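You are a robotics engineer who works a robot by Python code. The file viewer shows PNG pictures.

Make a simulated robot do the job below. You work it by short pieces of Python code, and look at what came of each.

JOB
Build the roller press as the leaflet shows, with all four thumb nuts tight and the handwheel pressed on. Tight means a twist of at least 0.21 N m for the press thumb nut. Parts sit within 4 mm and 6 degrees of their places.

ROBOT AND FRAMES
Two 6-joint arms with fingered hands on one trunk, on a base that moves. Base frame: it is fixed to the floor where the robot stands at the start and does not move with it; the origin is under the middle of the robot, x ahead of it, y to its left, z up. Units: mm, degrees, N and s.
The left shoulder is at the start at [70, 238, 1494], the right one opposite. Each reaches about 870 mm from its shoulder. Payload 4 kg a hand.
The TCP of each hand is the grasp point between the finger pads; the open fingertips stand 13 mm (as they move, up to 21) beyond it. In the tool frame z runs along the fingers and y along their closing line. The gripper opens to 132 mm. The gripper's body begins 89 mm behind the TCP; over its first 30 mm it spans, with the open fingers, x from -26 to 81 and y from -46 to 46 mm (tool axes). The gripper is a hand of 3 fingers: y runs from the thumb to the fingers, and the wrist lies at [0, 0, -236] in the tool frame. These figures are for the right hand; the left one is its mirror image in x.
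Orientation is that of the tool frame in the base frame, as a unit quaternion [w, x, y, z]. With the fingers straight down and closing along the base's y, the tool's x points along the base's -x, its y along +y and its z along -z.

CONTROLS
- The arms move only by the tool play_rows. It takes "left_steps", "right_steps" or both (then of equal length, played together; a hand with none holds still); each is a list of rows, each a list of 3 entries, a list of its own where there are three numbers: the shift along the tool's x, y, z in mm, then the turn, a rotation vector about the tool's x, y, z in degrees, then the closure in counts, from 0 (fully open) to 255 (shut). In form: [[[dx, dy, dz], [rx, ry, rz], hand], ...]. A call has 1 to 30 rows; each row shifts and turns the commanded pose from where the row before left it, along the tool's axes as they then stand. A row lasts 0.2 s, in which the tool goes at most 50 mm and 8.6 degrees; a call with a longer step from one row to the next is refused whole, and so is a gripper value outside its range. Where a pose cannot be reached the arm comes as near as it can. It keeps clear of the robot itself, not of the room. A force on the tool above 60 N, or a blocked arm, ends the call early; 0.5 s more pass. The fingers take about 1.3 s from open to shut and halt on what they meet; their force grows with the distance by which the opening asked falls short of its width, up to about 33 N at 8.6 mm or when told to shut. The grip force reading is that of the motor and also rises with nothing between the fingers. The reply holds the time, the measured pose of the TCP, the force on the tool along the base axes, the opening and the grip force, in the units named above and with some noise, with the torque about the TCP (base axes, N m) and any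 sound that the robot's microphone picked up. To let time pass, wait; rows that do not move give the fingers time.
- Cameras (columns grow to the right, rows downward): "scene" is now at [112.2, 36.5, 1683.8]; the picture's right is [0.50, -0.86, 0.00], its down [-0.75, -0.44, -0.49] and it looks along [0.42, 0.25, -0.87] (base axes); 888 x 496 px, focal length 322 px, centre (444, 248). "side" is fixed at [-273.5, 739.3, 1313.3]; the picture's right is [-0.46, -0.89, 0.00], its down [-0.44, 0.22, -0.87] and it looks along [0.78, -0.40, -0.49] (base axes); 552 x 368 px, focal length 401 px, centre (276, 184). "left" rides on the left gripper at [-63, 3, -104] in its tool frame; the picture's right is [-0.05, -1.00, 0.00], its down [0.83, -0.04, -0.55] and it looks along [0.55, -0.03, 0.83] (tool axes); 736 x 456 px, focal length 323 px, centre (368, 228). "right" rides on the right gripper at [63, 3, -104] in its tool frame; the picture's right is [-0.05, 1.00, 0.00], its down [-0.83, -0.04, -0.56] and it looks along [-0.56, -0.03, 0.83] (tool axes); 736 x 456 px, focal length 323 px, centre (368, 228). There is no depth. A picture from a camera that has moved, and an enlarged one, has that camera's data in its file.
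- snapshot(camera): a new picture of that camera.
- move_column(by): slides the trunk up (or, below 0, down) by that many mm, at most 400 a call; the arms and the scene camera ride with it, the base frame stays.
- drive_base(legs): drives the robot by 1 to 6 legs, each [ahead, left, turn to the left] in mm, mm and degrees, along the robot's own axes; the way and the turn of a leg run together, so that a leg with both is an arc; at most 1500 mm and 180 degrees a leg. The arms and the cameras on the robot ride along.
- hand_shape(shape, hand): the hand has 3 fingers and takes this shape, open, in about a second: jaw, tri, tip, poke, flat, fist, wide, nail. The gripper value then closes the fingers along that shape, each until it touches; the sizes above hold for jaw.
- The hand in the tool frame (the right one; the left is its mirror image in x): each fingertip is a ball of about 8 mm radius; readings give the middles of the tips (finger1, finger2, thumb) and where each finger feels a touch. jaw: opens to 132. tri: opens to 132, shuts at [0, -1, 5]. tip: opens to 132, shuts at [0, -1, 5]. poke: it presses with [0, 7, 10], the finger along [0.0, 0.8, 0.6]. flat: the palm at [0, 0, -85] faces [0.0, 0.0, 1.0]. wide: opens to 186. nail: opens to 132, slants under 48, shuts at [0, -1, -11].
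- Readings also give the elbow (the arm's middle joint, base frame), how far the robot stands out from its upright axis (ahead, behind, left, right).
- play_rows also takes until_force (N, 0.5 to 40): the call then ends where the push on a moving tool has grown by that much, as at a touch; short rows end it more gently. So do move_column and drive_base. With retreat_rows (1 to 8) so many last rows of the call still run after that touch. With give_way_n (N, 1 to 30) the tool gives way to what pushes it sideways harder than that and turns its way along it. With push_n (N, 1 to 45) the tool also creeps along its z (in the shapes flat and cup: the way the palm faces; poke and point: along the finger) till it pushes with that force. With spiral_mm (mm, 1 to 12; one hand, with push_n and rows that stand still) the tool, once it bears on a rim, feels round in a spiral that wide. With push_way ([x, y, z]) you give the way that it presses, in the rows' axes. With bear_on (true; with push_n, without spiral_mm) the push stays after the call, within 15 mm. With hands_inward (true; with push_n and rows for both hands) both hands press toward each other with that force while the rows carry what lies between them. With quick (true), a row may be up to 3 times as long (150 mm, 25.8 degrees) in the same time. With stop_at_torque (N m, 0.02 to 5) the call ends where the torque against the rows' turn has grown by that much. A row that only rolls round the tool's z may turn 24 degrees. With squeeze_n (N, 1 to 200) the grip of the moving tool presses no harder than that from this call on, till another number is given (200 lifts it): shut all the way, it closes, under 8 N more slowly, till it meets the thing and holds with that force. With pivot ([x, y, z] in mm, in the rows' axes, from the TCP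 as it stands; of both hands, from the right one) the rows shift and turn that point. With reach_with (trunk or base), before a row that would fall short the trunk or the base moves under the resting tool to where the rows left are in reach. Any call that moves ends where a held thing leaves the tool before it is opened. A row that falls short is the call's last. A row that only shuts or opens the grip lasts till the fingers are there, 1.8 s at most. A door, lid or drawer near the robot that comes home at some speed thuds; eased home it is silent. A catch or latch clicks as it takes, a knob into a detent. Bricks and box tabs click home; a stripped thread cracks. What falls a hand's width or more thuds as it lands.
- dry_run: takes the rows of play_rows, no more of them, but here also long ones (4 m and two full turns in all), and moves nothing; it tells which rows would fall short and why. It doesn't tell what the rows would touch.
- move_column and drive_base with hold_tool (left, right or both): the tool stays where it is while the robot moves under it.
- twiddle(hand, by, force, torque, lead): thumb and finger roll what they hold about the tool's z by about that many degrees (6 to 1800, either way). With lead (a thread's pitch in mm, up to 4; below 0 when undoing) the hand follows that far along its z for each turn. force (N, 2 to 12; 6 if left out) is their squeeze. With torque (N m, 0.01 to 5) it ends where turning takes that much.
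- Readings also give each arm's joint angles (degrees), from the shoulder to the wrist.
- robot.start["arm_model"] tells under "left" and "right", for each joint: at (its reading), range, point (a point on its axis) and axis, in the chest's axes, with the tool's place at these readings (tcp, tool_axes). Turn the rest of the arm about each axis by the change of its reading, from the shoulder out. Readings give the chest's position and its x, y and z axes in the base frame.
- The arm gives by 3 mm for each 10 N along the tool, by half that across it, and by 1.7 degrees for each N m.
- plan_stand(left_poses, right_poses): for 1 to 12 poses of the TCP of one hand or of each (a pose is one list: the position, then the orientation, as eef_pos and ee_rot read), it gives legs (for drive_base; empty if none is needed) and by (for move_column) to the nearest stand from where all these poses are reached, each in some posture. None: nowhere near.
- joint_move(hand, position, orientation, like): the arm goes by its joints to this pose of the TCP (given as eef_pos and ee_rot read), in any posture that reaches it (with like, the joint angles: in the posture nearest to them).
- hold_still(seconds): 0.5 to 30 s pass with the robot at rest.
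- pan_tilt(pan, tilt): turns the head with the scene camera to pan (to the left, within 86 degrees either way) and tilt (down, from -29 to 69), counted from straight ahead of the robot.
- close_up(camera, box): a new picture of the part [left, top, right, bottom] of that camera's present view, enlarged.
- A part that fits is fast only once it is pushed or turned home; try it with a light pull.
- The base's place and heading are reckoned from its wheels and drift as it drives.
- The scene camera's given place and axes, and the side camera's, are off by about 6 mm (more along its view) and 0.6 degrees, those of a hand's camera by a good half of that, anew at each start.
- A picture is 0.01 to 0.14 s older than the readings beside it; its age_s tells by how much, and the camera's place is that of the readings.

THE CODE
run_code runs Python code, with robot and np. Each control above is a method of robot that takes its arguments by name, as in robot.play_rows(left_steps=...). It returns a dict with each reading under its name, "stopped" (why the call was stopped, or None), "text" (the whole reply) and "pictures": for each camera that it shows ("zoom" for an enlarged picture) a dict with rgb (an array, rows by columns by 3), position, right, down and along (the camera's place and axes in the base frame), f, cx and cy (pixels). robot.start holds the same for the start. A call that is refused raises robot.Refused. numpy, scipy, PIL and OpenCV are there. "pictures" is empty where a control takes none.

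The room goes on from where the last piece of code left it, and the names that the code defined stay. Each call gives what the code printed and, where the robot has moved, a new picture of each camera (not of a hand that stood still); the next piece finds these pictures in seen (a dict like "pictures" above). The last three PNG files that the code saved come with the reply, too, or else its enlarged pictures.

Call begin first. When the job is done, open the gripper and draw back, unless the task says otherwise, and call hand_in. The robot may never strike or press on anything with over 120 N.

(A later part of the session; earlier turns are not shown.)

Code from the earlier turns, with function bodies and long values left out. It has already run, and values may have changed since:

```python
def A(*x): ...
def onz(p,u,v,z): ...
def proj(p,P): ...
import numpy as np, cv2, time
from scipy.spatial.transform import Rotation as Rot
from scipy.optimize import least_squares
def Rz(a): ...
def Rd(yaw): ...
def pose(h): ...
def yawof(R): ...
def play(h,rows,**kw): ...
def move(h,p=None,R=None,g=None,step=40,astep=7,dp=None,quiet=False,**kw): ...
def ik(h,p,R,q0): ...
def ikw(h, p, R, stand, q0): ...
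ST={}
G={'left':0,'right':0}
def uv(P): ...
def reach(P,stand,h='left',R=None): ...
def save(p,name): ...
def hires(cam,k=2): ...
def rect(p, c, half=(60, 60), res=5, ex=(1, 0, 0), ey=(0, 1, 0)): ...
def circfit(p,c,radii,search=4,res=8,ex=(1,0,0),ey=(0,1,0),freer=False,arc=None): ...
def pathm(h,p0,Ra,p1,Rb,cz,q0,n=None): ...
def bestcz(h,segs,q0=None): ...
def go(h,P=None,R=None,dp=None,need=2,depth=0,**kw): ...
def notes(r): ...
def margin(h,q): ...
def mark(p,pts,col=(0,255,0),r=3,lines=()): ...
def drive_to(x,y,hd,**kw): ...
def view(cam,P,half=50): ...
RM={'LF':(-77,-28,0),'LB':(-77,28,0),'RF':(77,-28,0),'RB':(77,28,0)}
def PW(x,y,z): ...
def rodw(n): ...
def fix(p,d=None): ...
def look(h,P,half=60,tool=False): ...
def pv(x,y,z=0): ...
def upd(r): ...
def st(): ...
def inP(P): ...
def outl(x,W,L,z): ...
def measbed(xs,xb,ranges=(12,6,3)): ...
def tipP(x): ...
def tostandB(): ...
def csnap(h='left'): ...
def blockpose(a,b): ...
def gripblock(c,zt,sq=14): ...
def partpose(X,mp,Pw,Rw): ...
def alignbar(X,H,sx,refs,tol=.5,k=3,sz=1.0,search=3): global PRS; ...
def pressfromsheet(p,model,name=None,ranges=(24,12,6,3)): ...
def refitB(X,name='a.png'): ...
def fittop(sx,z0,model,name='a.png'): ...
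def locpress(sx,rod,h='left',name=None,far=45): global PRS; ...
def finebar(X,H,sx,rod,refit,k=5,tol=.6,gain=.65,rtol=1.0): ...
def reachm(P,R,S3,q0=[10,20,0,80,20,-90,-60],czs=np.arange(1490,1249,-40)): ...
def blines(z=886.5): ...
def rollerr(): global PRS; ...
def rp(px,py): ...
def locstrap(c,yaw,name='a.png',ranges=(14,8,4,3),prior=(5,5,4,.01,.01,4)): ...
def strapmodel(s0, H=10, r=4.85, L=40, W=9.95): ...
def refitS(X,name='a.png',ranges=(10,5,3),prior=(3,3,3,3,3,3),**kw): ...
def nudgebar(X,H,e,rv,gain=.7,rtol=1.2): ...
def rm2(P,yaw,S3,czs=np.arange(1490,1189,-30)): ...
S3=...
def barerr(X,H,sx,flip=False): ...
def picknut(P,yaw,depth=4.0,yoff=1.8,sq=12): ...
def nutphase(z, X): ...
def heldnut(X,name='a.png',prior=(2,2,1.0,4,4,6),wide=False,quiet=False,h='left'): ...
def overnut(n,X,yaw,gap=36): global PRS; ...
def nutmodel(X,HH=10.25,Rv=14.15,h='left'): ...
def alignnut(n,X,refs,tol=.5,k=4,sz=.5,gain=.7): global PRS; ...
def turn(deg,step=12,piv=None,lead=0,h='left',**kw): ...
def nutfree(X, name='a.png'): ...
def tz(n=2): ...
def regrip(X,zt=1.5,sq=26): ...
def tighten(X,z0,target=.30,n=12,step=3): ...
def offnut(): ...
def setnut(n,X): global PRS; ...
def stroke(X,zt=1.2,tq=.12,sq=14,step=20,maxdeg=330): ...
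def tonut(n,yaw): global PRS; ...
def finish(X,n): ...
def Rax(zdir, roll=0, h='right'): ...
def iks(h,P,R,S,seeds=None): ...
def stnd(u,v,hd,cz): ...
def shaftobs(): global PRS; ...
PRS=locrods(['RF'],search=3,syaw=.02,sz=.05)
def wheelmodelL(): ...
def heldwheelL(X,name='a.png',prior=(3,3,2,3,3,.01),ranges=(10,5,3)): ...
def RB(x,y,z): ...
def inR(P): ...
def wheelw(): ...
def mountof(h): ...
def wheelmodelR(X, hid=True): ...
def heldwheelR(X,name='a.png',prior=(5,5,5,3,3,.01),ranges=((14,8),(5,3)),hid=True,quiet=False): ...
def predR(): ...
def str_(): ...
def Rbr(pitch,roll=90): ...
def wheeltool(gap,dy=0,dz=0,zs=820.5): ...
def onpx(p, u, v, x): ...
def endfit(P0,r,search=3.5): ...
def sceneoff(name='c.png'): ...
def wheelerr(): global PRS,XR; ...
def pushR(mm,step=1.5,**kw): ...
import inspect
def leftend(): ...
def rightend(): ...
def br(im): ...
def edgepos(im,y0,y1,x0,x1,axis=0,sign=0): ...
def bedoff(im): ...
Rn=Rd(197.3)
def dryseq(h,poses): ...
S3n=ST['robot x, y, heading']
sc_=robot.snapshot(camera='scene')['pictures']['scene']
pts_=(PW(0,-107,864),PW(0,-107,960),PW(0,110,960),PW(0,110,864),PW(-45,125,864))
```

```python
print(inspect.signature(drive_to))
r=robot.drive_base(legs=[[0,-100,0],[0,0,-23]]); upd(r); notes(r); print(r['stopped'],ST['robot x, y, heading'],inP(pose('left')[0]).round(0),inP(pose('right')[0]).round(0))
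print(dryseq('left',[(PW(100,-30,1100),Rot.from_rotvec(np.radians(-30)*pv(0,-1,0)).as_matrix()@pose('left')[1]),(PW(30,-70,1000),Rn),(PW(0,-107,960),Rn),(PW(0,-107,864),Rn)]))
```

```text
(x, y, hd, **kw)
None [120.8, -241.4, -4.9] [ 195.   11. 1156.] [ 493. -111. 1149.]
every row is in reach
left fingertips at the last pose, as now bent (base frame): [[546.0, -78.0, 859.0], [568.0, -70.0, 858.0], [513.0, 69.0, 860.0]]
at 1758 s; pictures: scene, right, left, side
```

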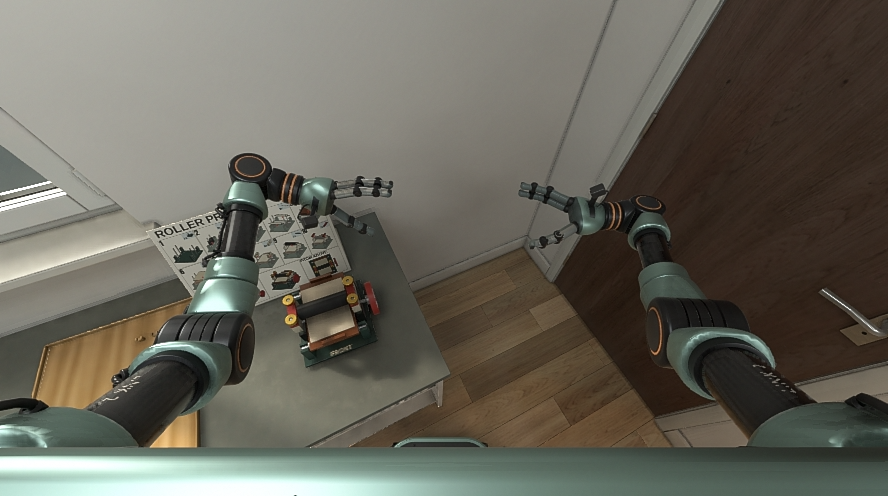

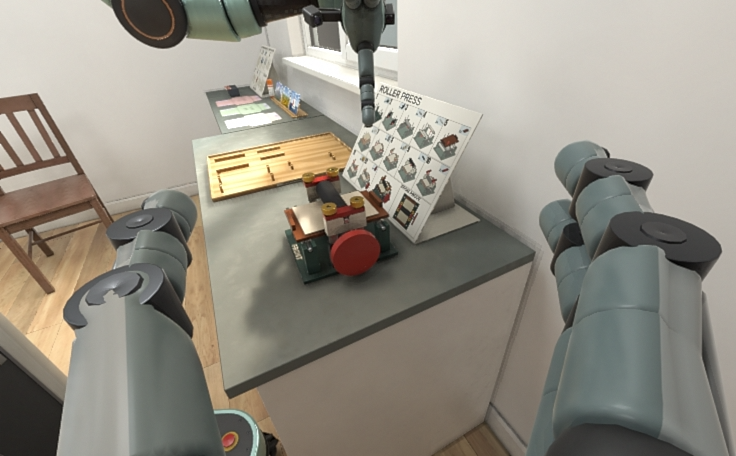

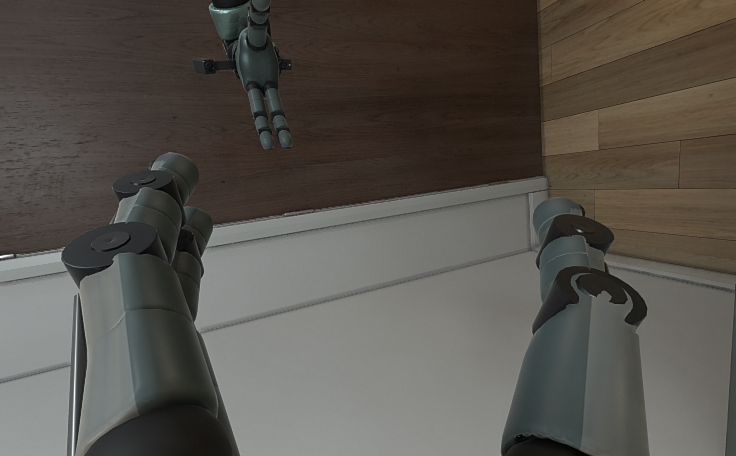

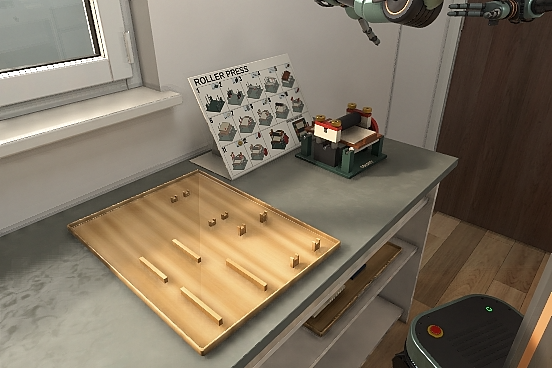

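```python
Rm_=Rot.from_rotvec(np.radians(30)*pv(0,1,0)).as_matrix()@pose('left')[1]; print((Rz(PRS[3]-90).T@Rm_).round(2))
r=move('left',PW(100,-30,1100),Rm_,step=25,astep=6)
r=move('left',PW(0,-40,1000),Rn,step=25,astep=6)
print(ST['left_joint angles'],ST['chest position'])
p_=fix(hires('left',2)); save(mark(p_,[PW(a_,b_,913) for a_ in(-77,77) for b_ in(-28,28)],lines=outl(A(2.4,1.85,0),62,100,850)),'a.png')
```

```text
[[ 0.34  0.76  0.55]
 [ 0.92 -0.15 -0.36]
 [-0.19  0.63 -0.75]]
left t 1759.6 p [ 638.8  -76.1 1101.4] yaw 177.5 z [-0.17 -0.64 -0.75] F [0.8, 0.7, 0.3] T [0.0, -0.02, 0.0] w 131.7 gf 0.2 stop None
left t 1761.8 p [ 598.    14.6 1000.9] yaw -163.0 z [-0.01  0.   -1.  ] F [-1.0, -1.0, -1.0] T [0.0, -0.02, 0.03] w 131.7 gf 0.1 stop None
[7.8, 11.5, 0.0, 100.2, 12.1, -108.2, -66.0] [126.1, -243.4, 1477.2]
at 1762 s; pictures: scene, right, left, side, a.png
```

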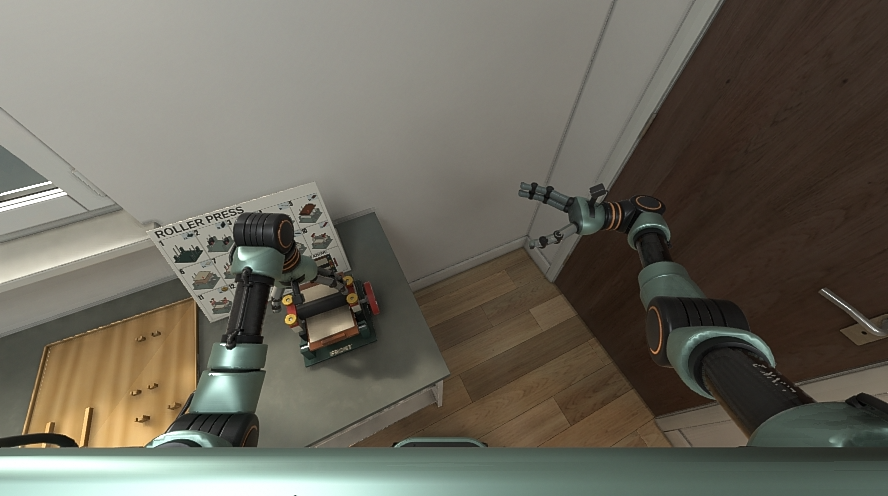

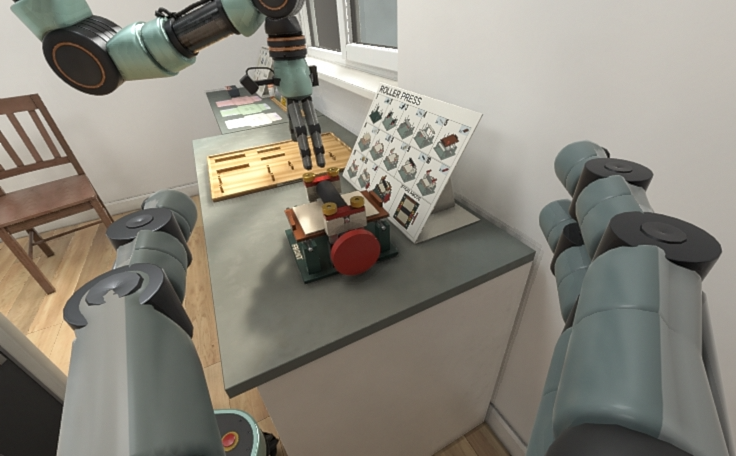

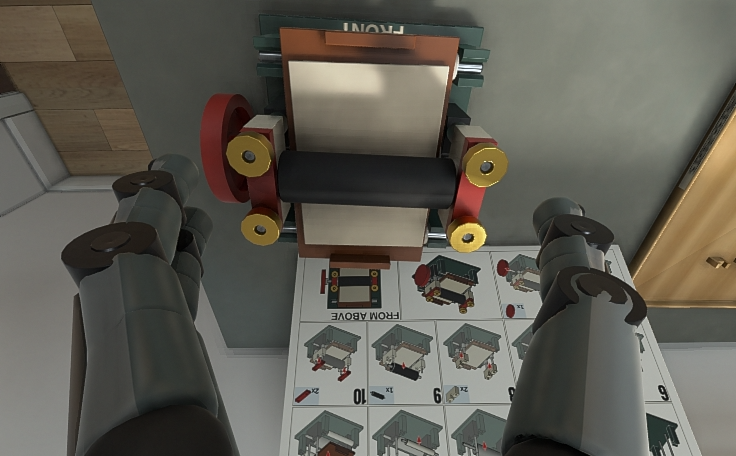

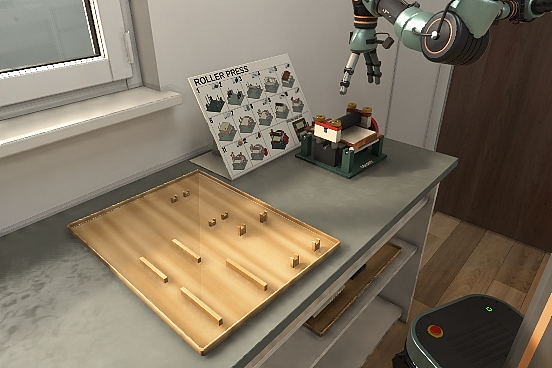

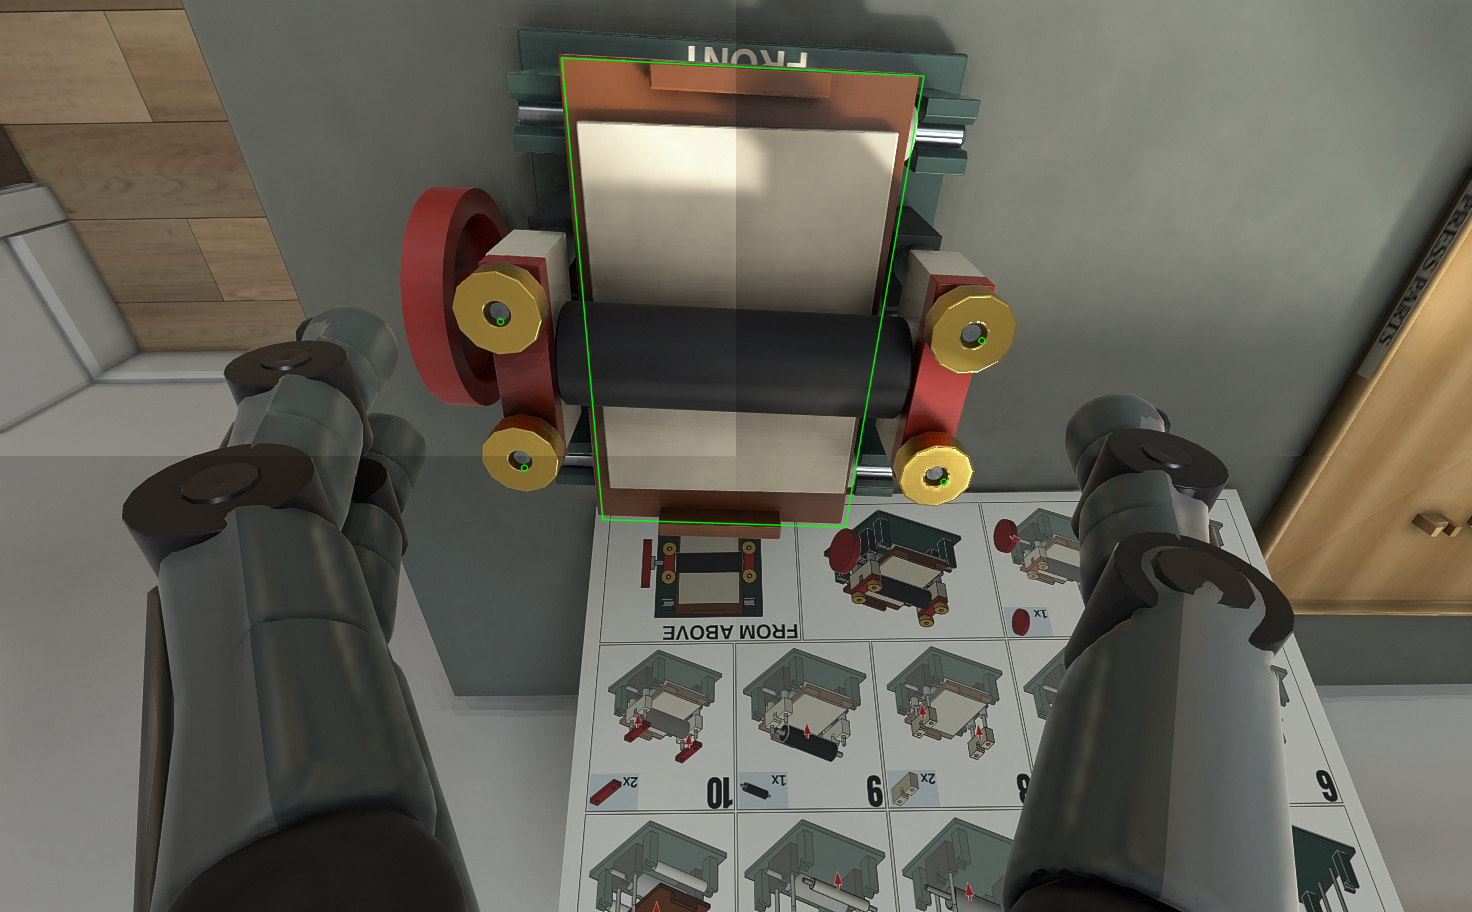

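```python
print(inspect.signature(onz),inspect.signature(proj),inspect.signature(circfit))
pxs={'RF':(497,313),'LF':(974,334),'RB':(520,458),'LB':(935,474)}
def fitframe(p,pxs):
    def res(x):
        return np.concatenate([np.asarray(proj(p,A(*x[:3])+Rz(x[3]-90)@A(*RM[k])))[:2]-A(*pxs[k]) for k in pxs])
    s=least_squares(res,[PRS[0],PRS[1],912,PRS[3]]); print('frame',s.x.round(2),'res',s.fun.round(1)); return s.x
fx=fitframe(p_,pxs); print(PRS)
PRS[0],PRS[1],PRS[3]=fx[0],fx[1],fx[3]
xs_,xb_=measbed(A(.8,.5,1.1),A(2.4,1.85,.1))
r=robot.close_up(camera='left',box=[300,258,405,323]); save(np.rot90(r['pictures']['zoom']['rgb'],2).copy(),'a.png')
```

```text
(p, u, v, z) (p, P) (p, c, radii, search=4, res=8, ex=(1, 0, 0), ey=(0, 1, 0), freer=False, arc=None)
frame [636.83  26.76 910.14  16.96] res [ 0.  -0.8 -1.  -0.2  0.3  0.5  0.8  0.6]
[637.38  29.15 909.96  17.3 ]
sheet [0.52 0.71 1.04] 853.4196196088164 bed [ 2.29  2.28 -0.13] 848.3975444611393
at 1762 s; pictures: b.png, a.png
```

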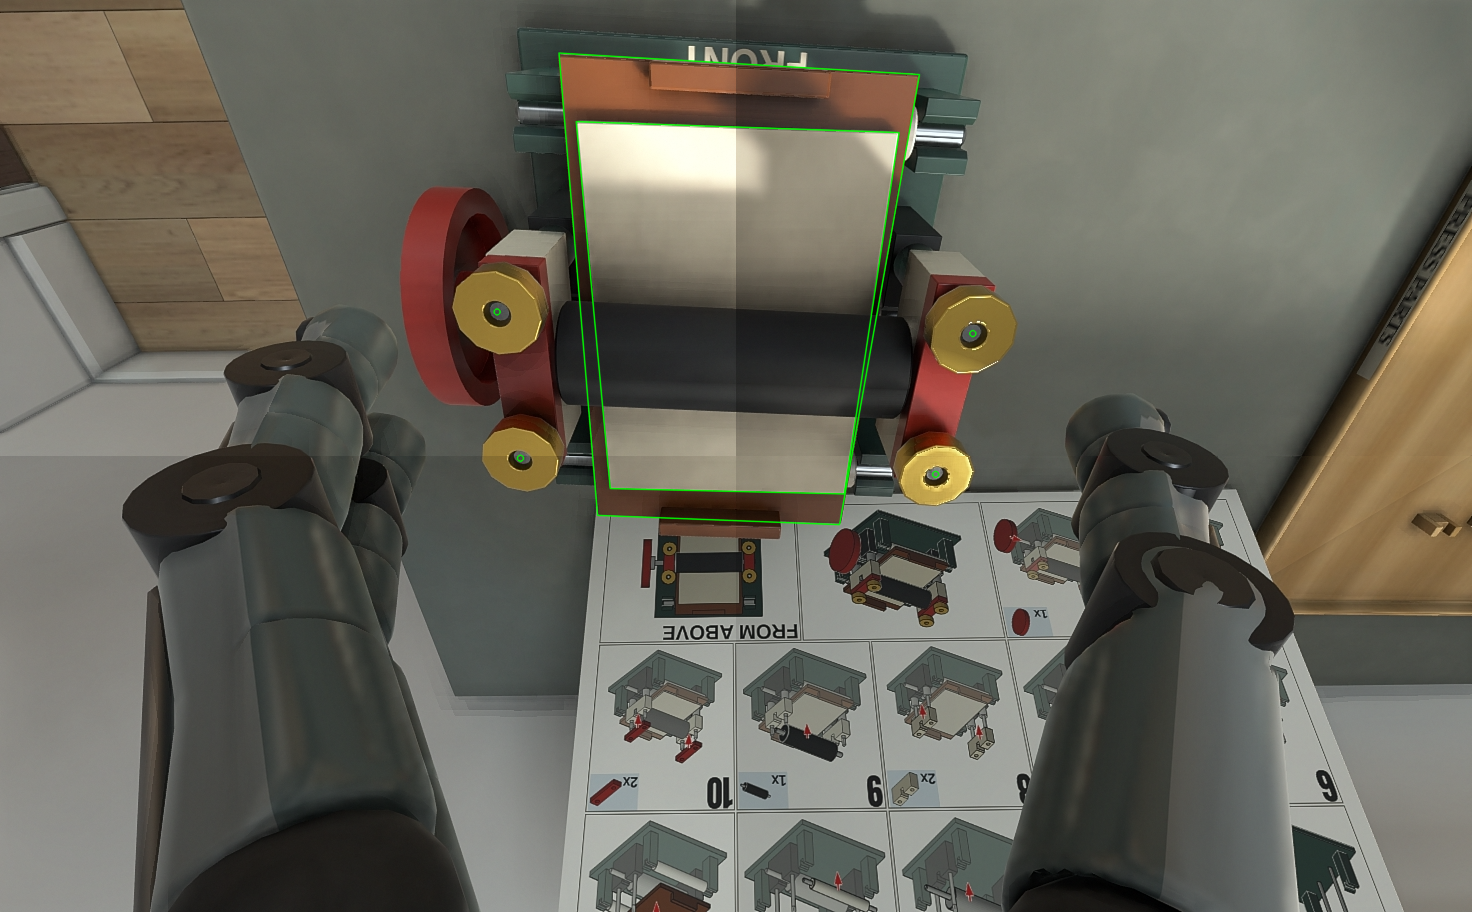

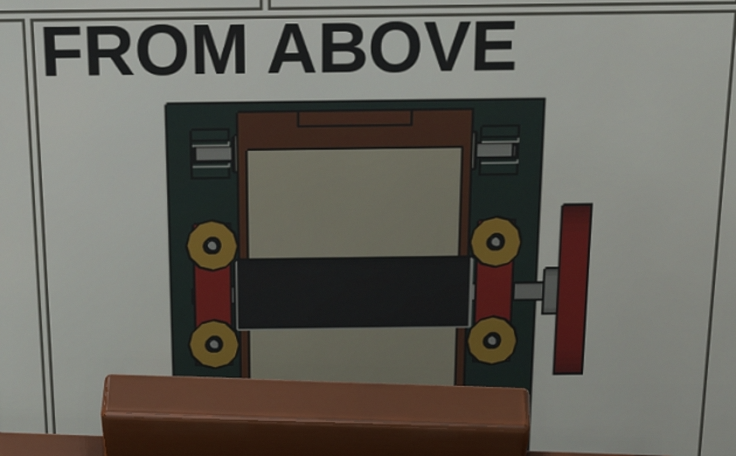

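```python
Rn=Rd(PRS[3]+180)
r=move('left',PW(-7,-106,960),Rn,g=80,step=20)
r=move('left',PW(-7,-106,890),Rn,step=15); st()
def tipsP(h='left'):
    t,R=pose(h); return np.array([inP(t+R@A(*x)) for x in ST[h+'_fingertips']]).round(1)
print(tipsP(), ST['left_joint angles'], ST['chest position'])
p_=fix(hires('left',2)); t_,R_=pose('left')
save(mark(p_,[rodw(n) for n in RM]+[t_+R_@A(*x) for x in ST['left_fingertips']],lines=outl(xb_,62,100,849)),'a.png')
```

```text
left t 1763.2 p [533.5   4.5 961.2] yaw -163.0 z [ 0.  0. -1.] F [0.3, 0.3, 0.2] T [-0.01, 0.02, -0.01] w 85.8 gf 0.1 stop None
left t 1764.7 p [533.4   4.1 888.9] yaw -163.0 z [ 0.  0. -1.] F [-0.3, 0.2, 0.0] T [-0.01, -0.03, 0.01] w 89.5 gf 0.1 stop None
  t 1764.7 w 89.5 gf 0.1 z 888.9 F [-0.3, 0.2, 0.0] tips [[-12.8, 52.5, 5.1], [11.8, 52.1, 6.8], [0.5, -54.3, 4.1]] touch None
[[  44.  -118.3  883. ]
 [  43.6  -93.7  881.4]
 [ -62.8 -105.1  884. ]] [-5.3, 7.4, 0.0, 94.9, 7.3, -89.4, -67.5] [126.6, -242.8, 1477.9]
at 1765 s; pictures: scene, left, side, a.png
```

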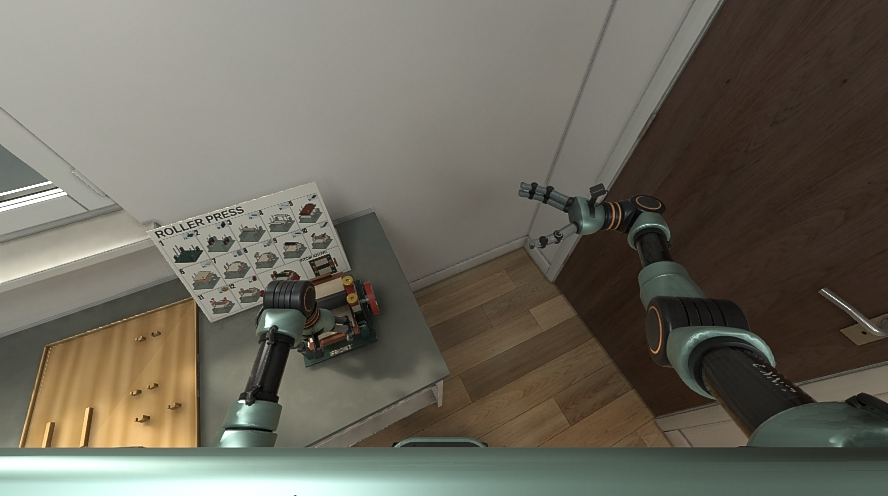

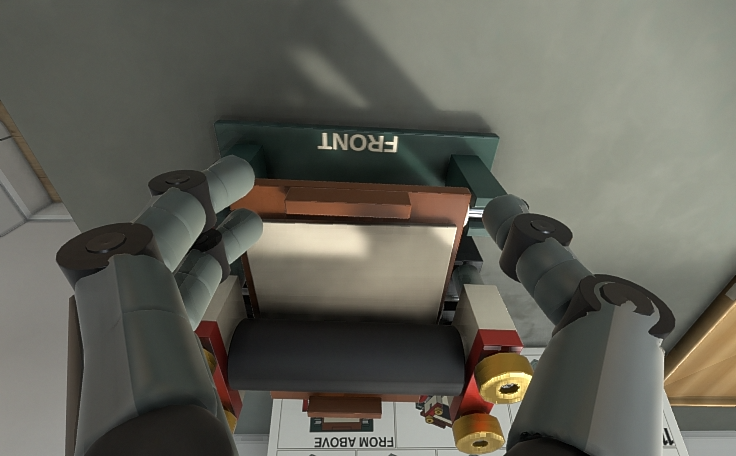

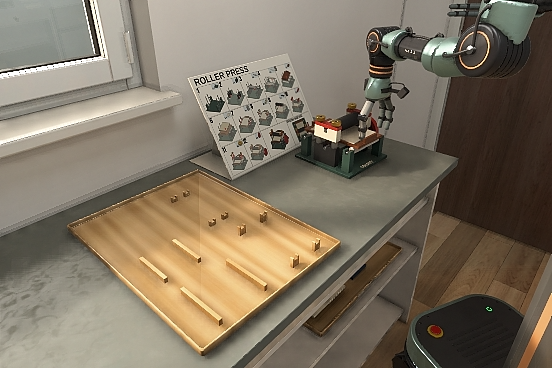

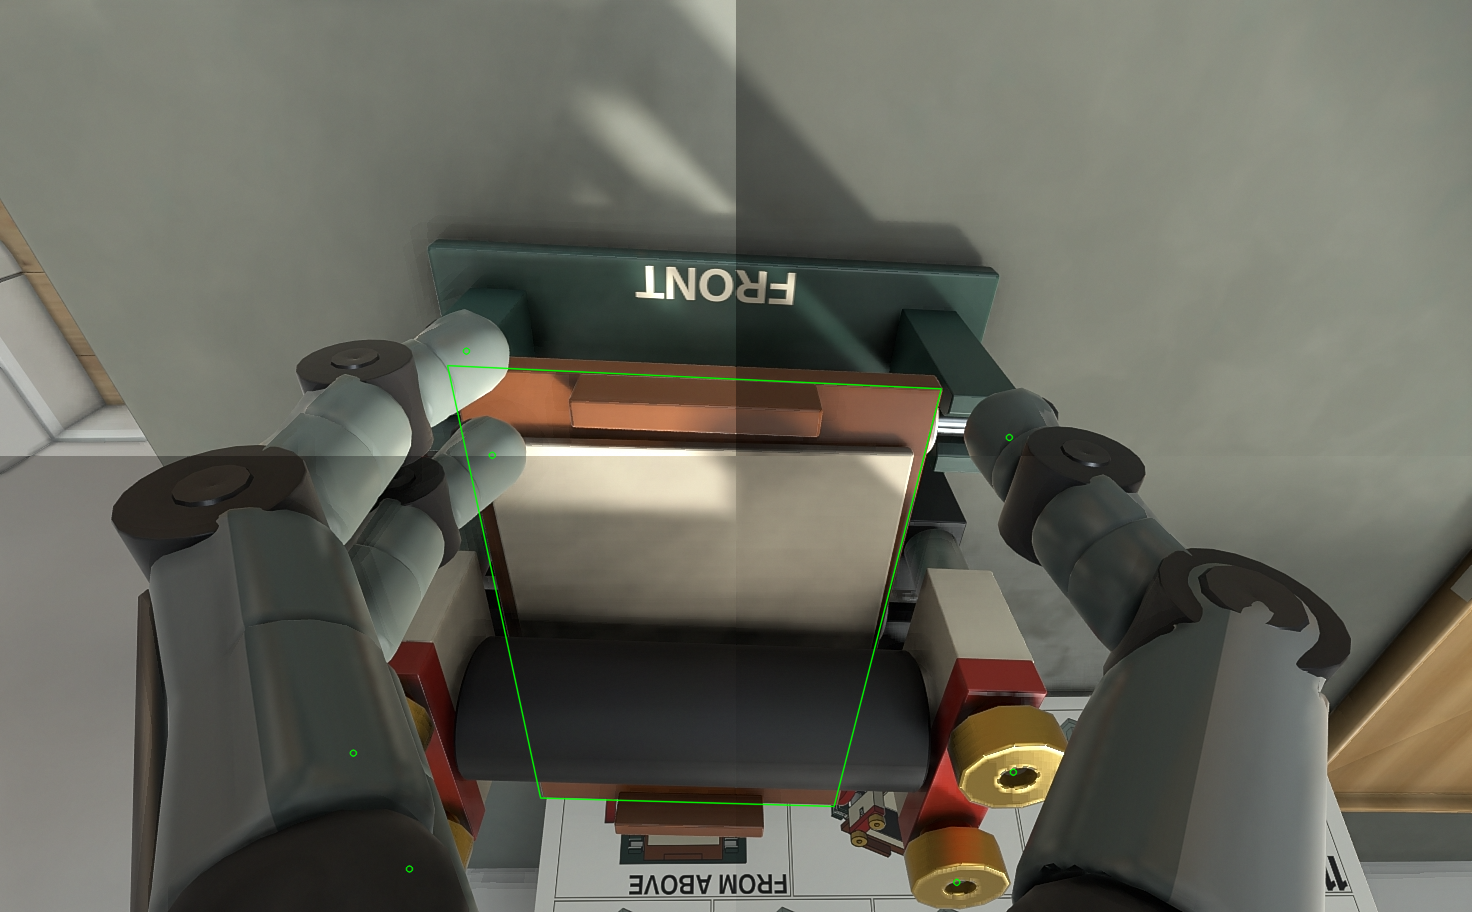

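```python
r=move('left',PW(-5,-106.5,868.5),Rn,step=4,until_force=3); st(); print(tipsP())
def frontimg():
    p=look('left',PW(-55,-85,845),45); return rect(p,PW(-55,-85,849),(40,30),12,ex=pv(1,0,0),ey=pv(0,1,0))
f0=frontimg(); save(f0,'a.png')
p_=fix(hires('left',2)); t_,R_=pose('left')
save(mark(p_,[t_+R_@A(*x) for x in ST['left_fingertips']],lines=outl(xb_,62,100,849)),'b.png')
```

```text
left t 1766.2 p [535.1   0.9 869.2] yaw -163.0 z [ 0.  0. -1.] F [0.4, 0.1, 0.0] T [0.01, 0.0, 0.01] w 89.5 gf 0.0 stop None
  t 1766.2 w 89.5 gf 0.0 z 869.2 F [0.4, 0.1, 0.0] tips [[-12.8, 52.5, 5.1], [11.8, 52.1, 6.8], [0.5, -54.3, 4.1]] touch None
[[  47.6 -117.6  863.3]
 [  47.1  -93.   861.6]
 [ -59.2 -104.4  864.3]]
at 1766 s; pictures: scene, left, side, a.png, b.png
```

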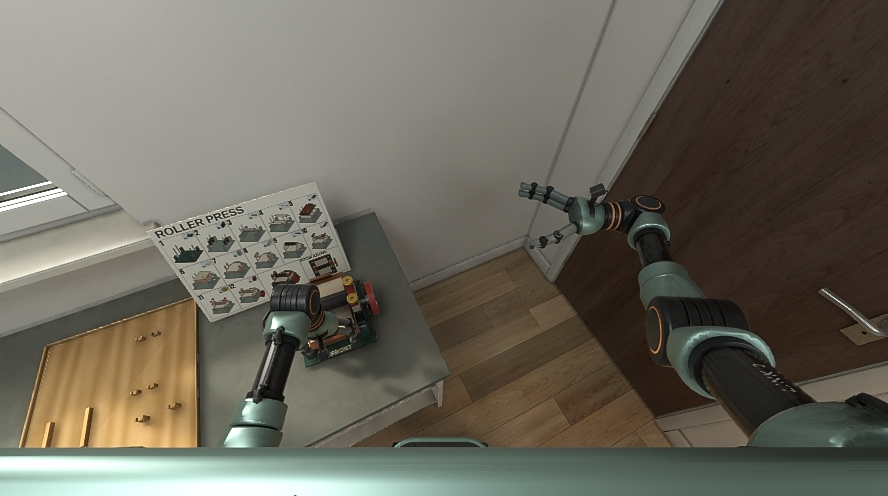

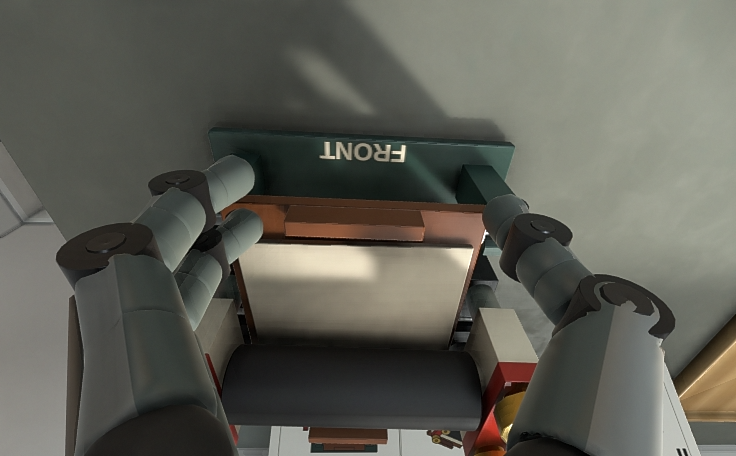

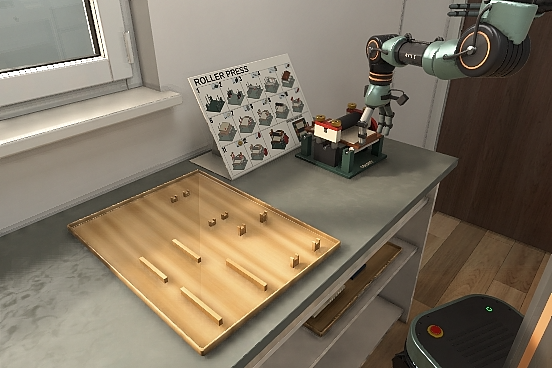

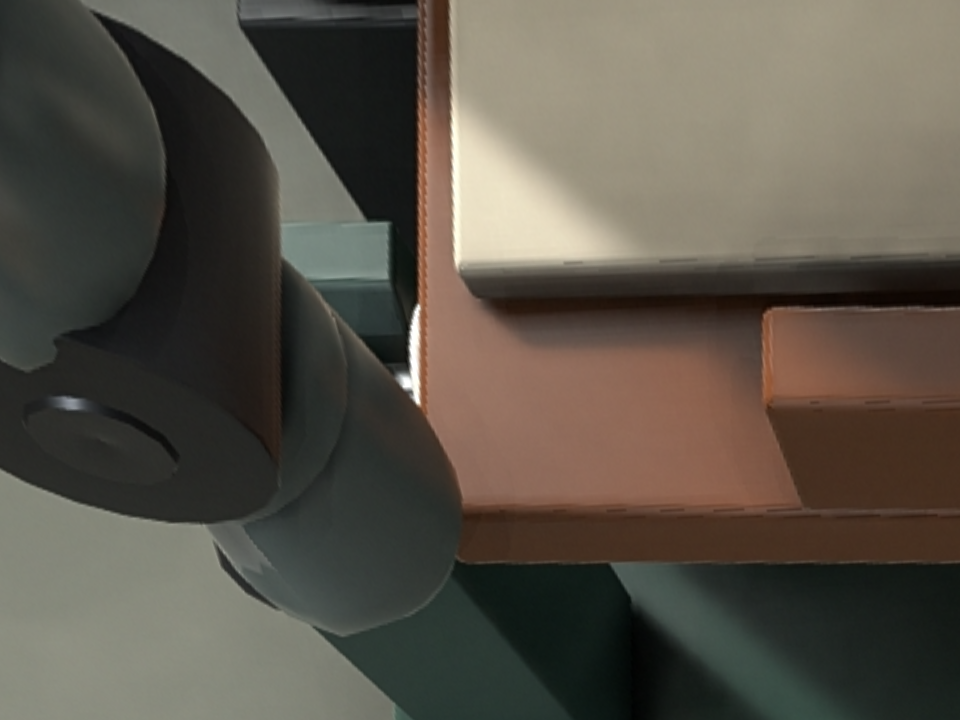

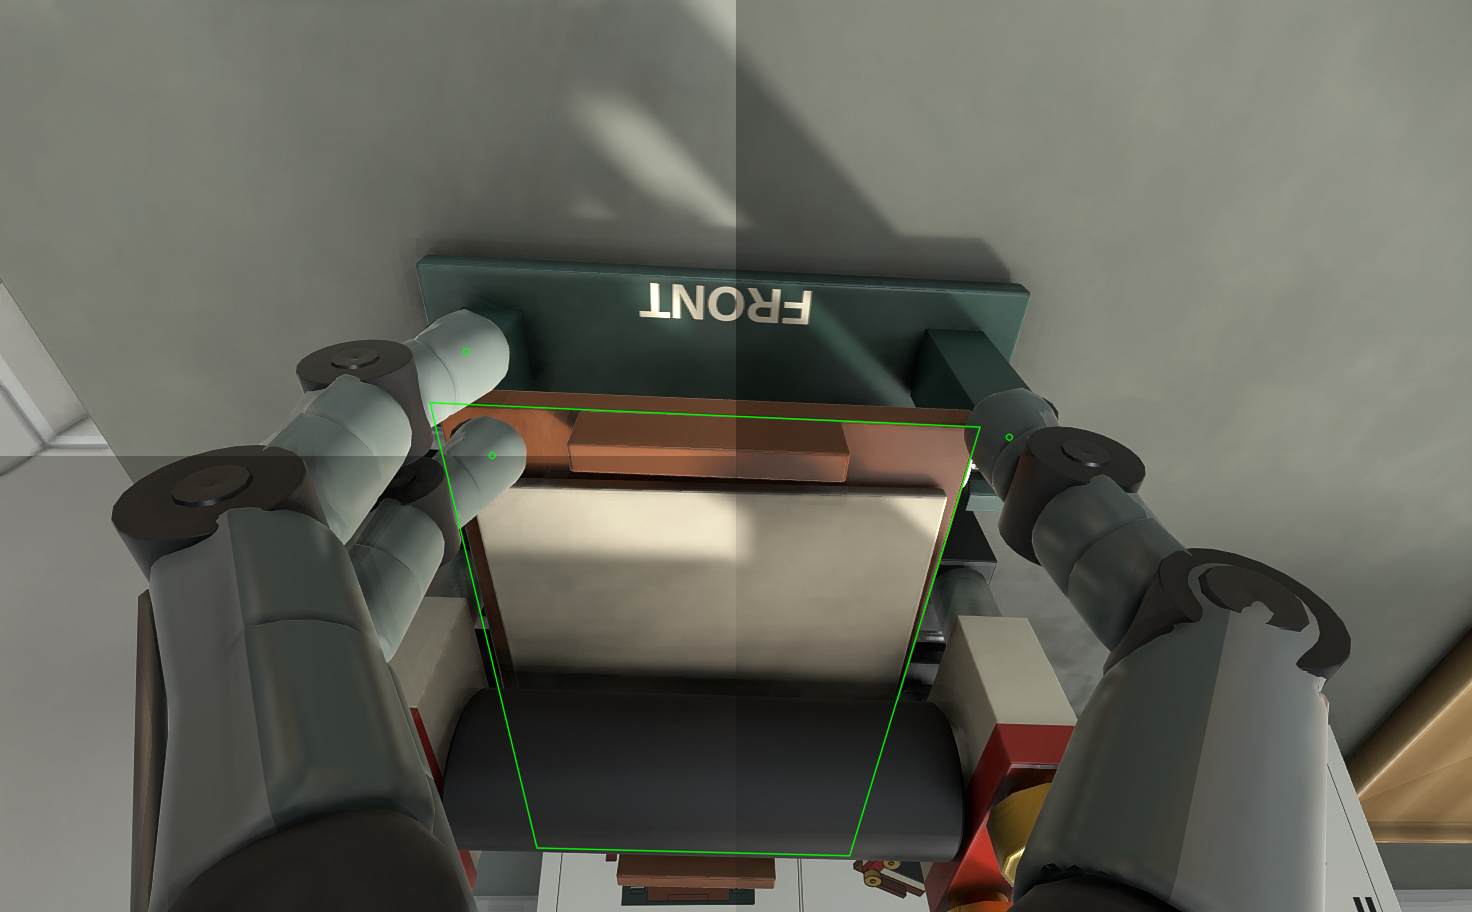

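```python
def sideimg(c=(-50,-90),half=(45,45)):
    p=view('side',PW(c[0],c[1],849),50); return rect(p,PW(c[0],c[1],849),half,8,ex=pv(1,0,0),ey=pv(0,1,0))
def nud(d,step=1.0,**kw):
    t,R=pose('left'); v=R.T@pv(*d); n=int(np.ceil(np.linalg.norm(d)/step))
    r=play('left',[[[float(x) for x in v/n],[0,0,0],G['left']]]*n,**kw); notes(r)
    print('  P',inP(pose('left')[0]).round(1),'F',(Rz(PRS[3]-90).T@A(*ST['left_wrist_force'])).round(1),'touch',ST.get('left_touch'),r['stopped']); return r
s0_=sideimg()
nud((-6,0,0),until_force=4)
s1_=sideimg(); save(np.hstack([s0_,s1_]),'a.png')
p=look('left',PW(32,-94,860),25); save(p['rgb'],'b.png')
```

```text
P [ -10.1 -106.   869.3] F [-0.5 -0.2  0.7] touch None None
at 1768 s; pictures: scene, left, side, a.png, b.png
```

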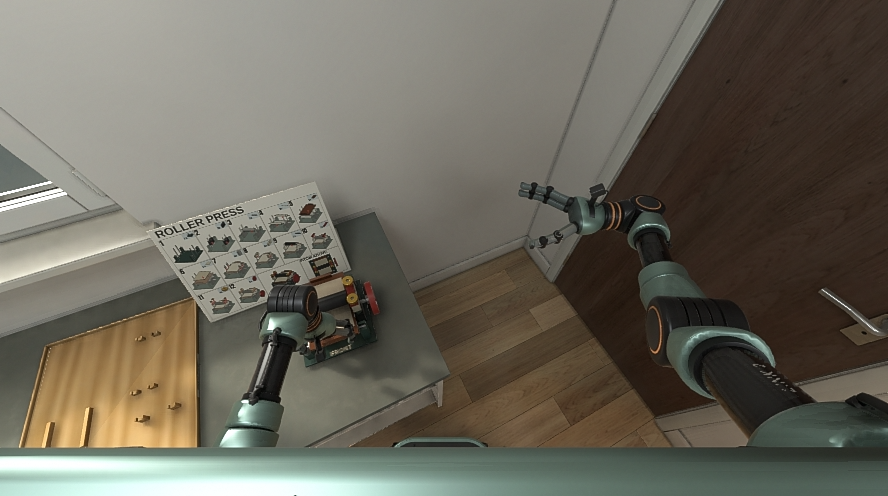

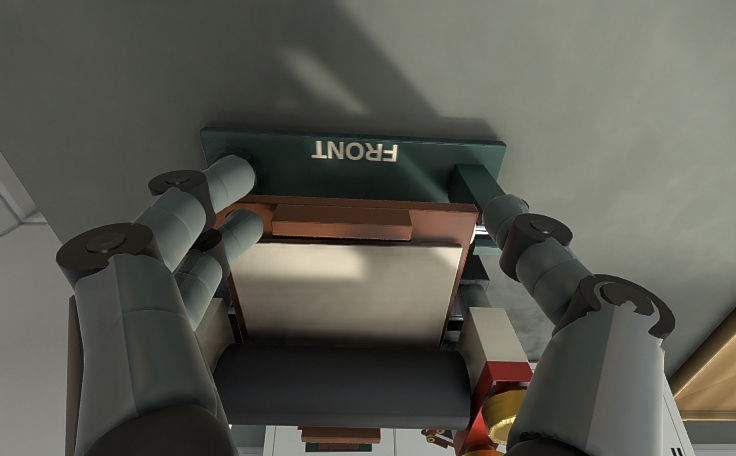

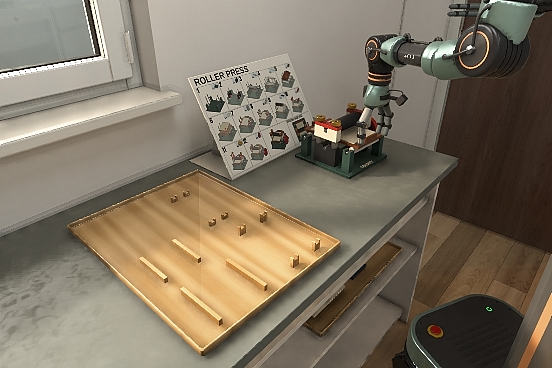

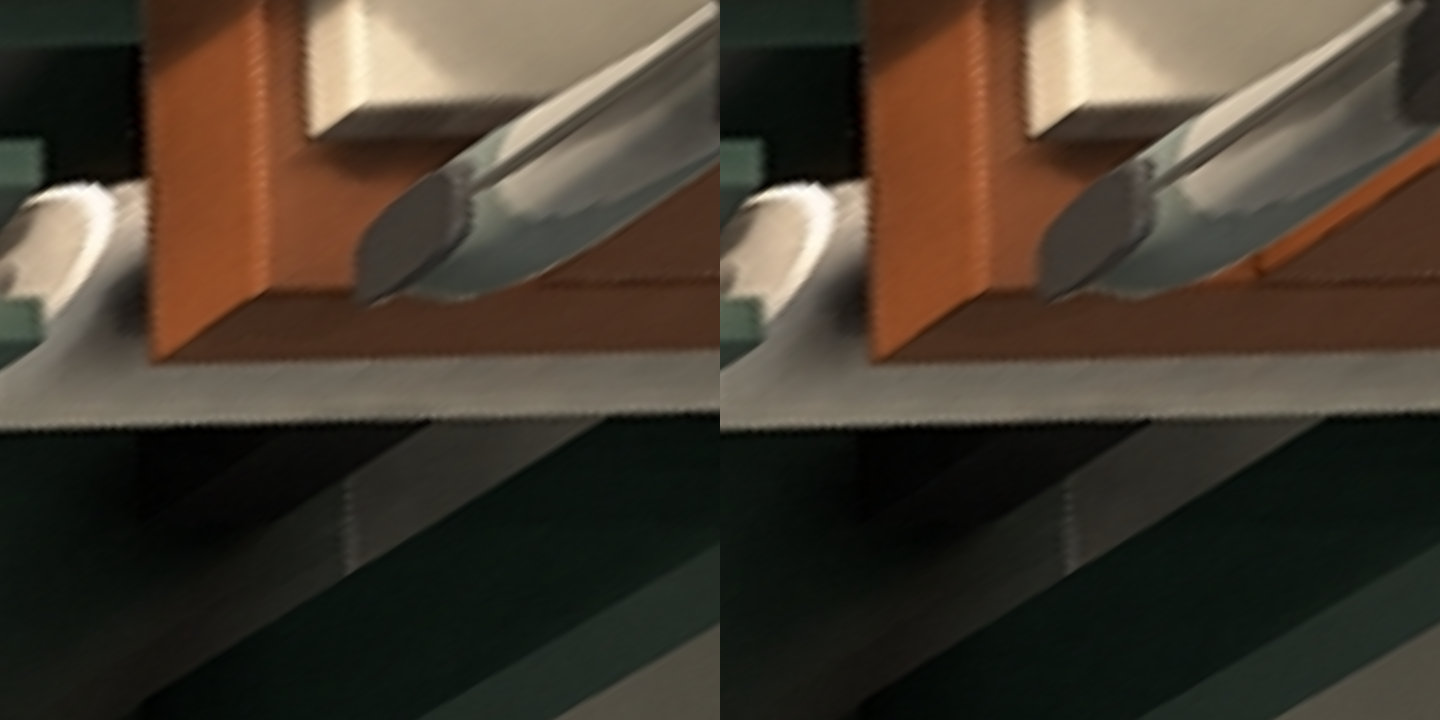

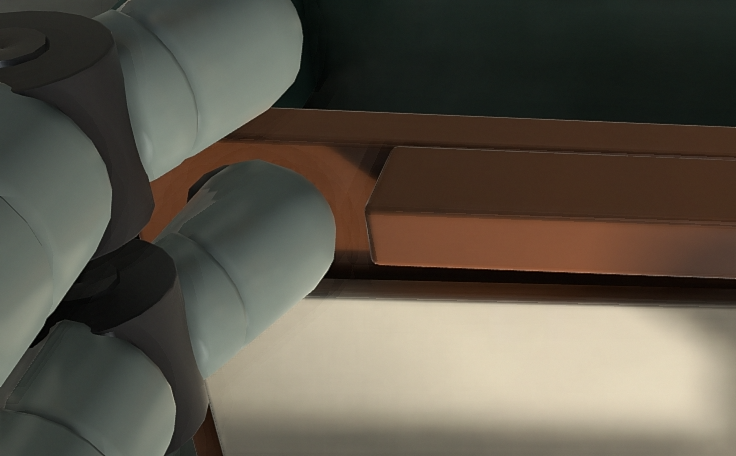

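```python
def sidemeas(im):
    return A(edgepos(im,200,330,100,190),edgepos(im,335,400,230,330,axis=1))/8
m0=sidemeas(s0_); print(m0,sidemeas(s1_))
for i in range(10):
    nud((-.7,0,0),step=.35)
    s2_=sideimg(); d_=(sidemeas(s2_)-m0)*A(1,-1); print('  bed front moved',d_.round(2))
    if d_[0]<-1.5 or abs(d_[1])>2.5 or np.linalg.norm(ST['left_wrist_force'])>5: break
save(np.hstack([s0_,s2_]),'a.png')
p=look('left',PW(32,-94,860),25); save(p['rgb'],'b.png')
```

```text
[18.19 45.19] [13.94 45.19]
  P [ -11.  -107.6  870.6] F [ 0.3 -0.2  0.6] touch None None
  bed front moved [-4.13  0.  ]
at 1768 s; pictures: scene, side, a.png, b.png
```

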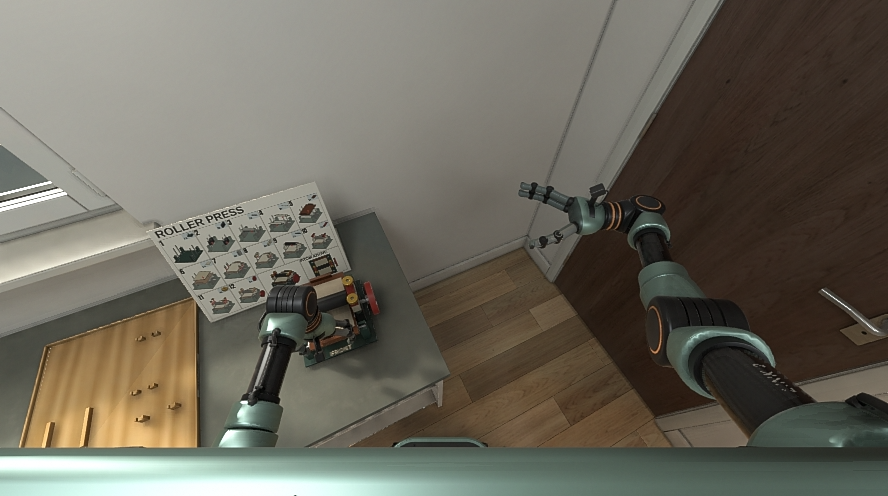

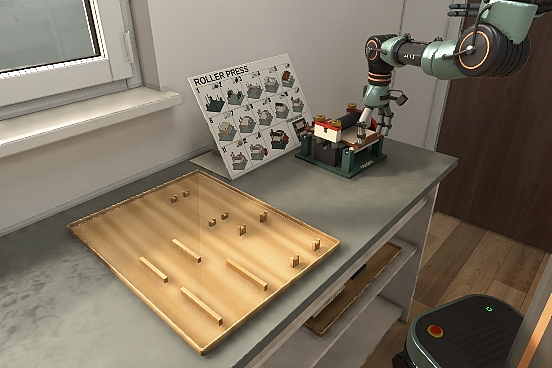

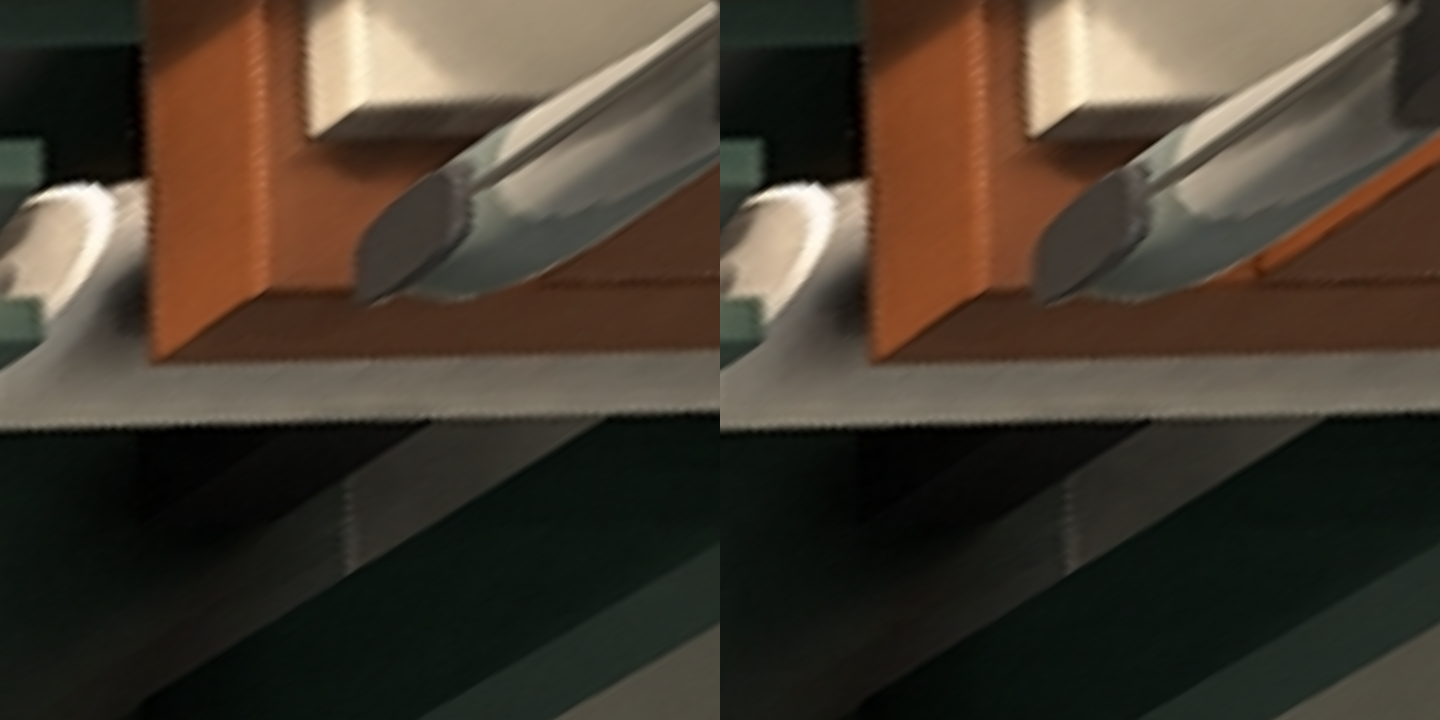

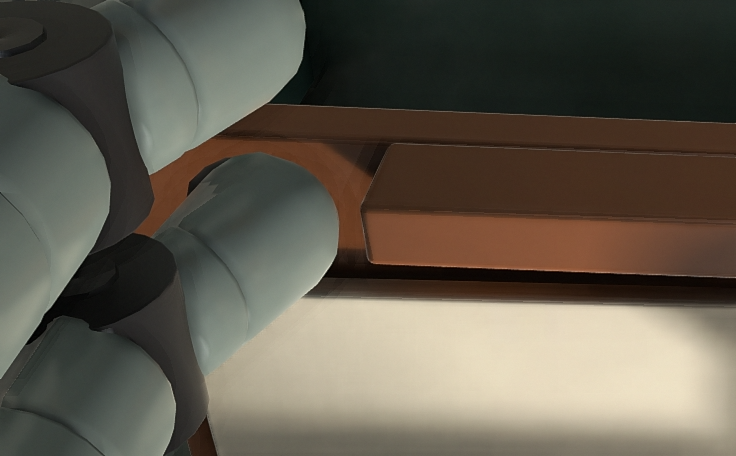

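```python
def sidemeas(im):
    return A(edgepos(im,80,170,100,190),edgepos(im,335,400,230,330,axis=1))/8
m0=sidemeas(s0_); print(m0,sidemeas(s1_),sidemeas(s2_))
for i in range(10):
    nud((-.7,0,0),step=.35)
    s2_=sideimg(); d_=(sidemeas(s2_)-m0)*A(1,-1); print('  bed front moved',d_.round(2))
    if d_[0]<-1.5 or abs(d_[1])>2.5 or np.linalg.norm(ST['left_wrist_force'])>5: break
save(np.hstack([s0_,s2_]),'a.png')
p=look('left',PW(32,-94,860),25); save(p['rgb'],'b.png')
```

```text
[18.07 45.19] [18.18 45.19] [18.18 45.19]
  P [ -11.  -107.6  870.5] F [ 0.5 -0.3  0.2] touch None None
  bed front moved [0.12 0.  ]
  P [ -12.  -106.5  870.4] F [ 0.3 -0.7 -0.6] touch None None
  bed front moved [0. 0.]
  P [ -12.8 -105.7  867.8] F [ 0.7 -0.6  0.6] touch None None
  bed front moved [ 0.12 -0.  ]
  P [ -12.9 -108.1  869.3] F [ 0.3  0.1 -0.1] touch None None
  bed front moved [ 0. -0.]
  P [ -13.  -106.2  868.7] F [-0.5 -0.2 -0.7] touch None None
  bed front moved [0. 0.]
  P [ -14.5 -104.7  870.1] F [ 0.2 -0.2 -0.4] touch None None
  bed front moved [0.12 0.  ]
  P [ -15.1 -105.3  869.7] F [0.3 0.  0.5] touch None None
  bed front moved [-0. -0.]
  P [ -16.  -104.9  869.1] F [0.7 0.5 0. ] touch [None, [11.0, 47.3, 7.9], None] None
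  bed front moved [-0.  0.]
  P [ -16.6 -105.4  868.5] F [ 1.1 -0.2 -0.2] touch [None, [11.9, 47.1, 6.9], None] None
  bed front moved [-0.75  0.13]
  P [ -16.7 -105.3  868.5] F [1.  0.3 0.7] touch [None, [12.2, 46.1, 7.7], None] None
  bed front moved [-1.63  0.25]
at 1775 s; pictures: scene, left, side, a.png, b.png
```

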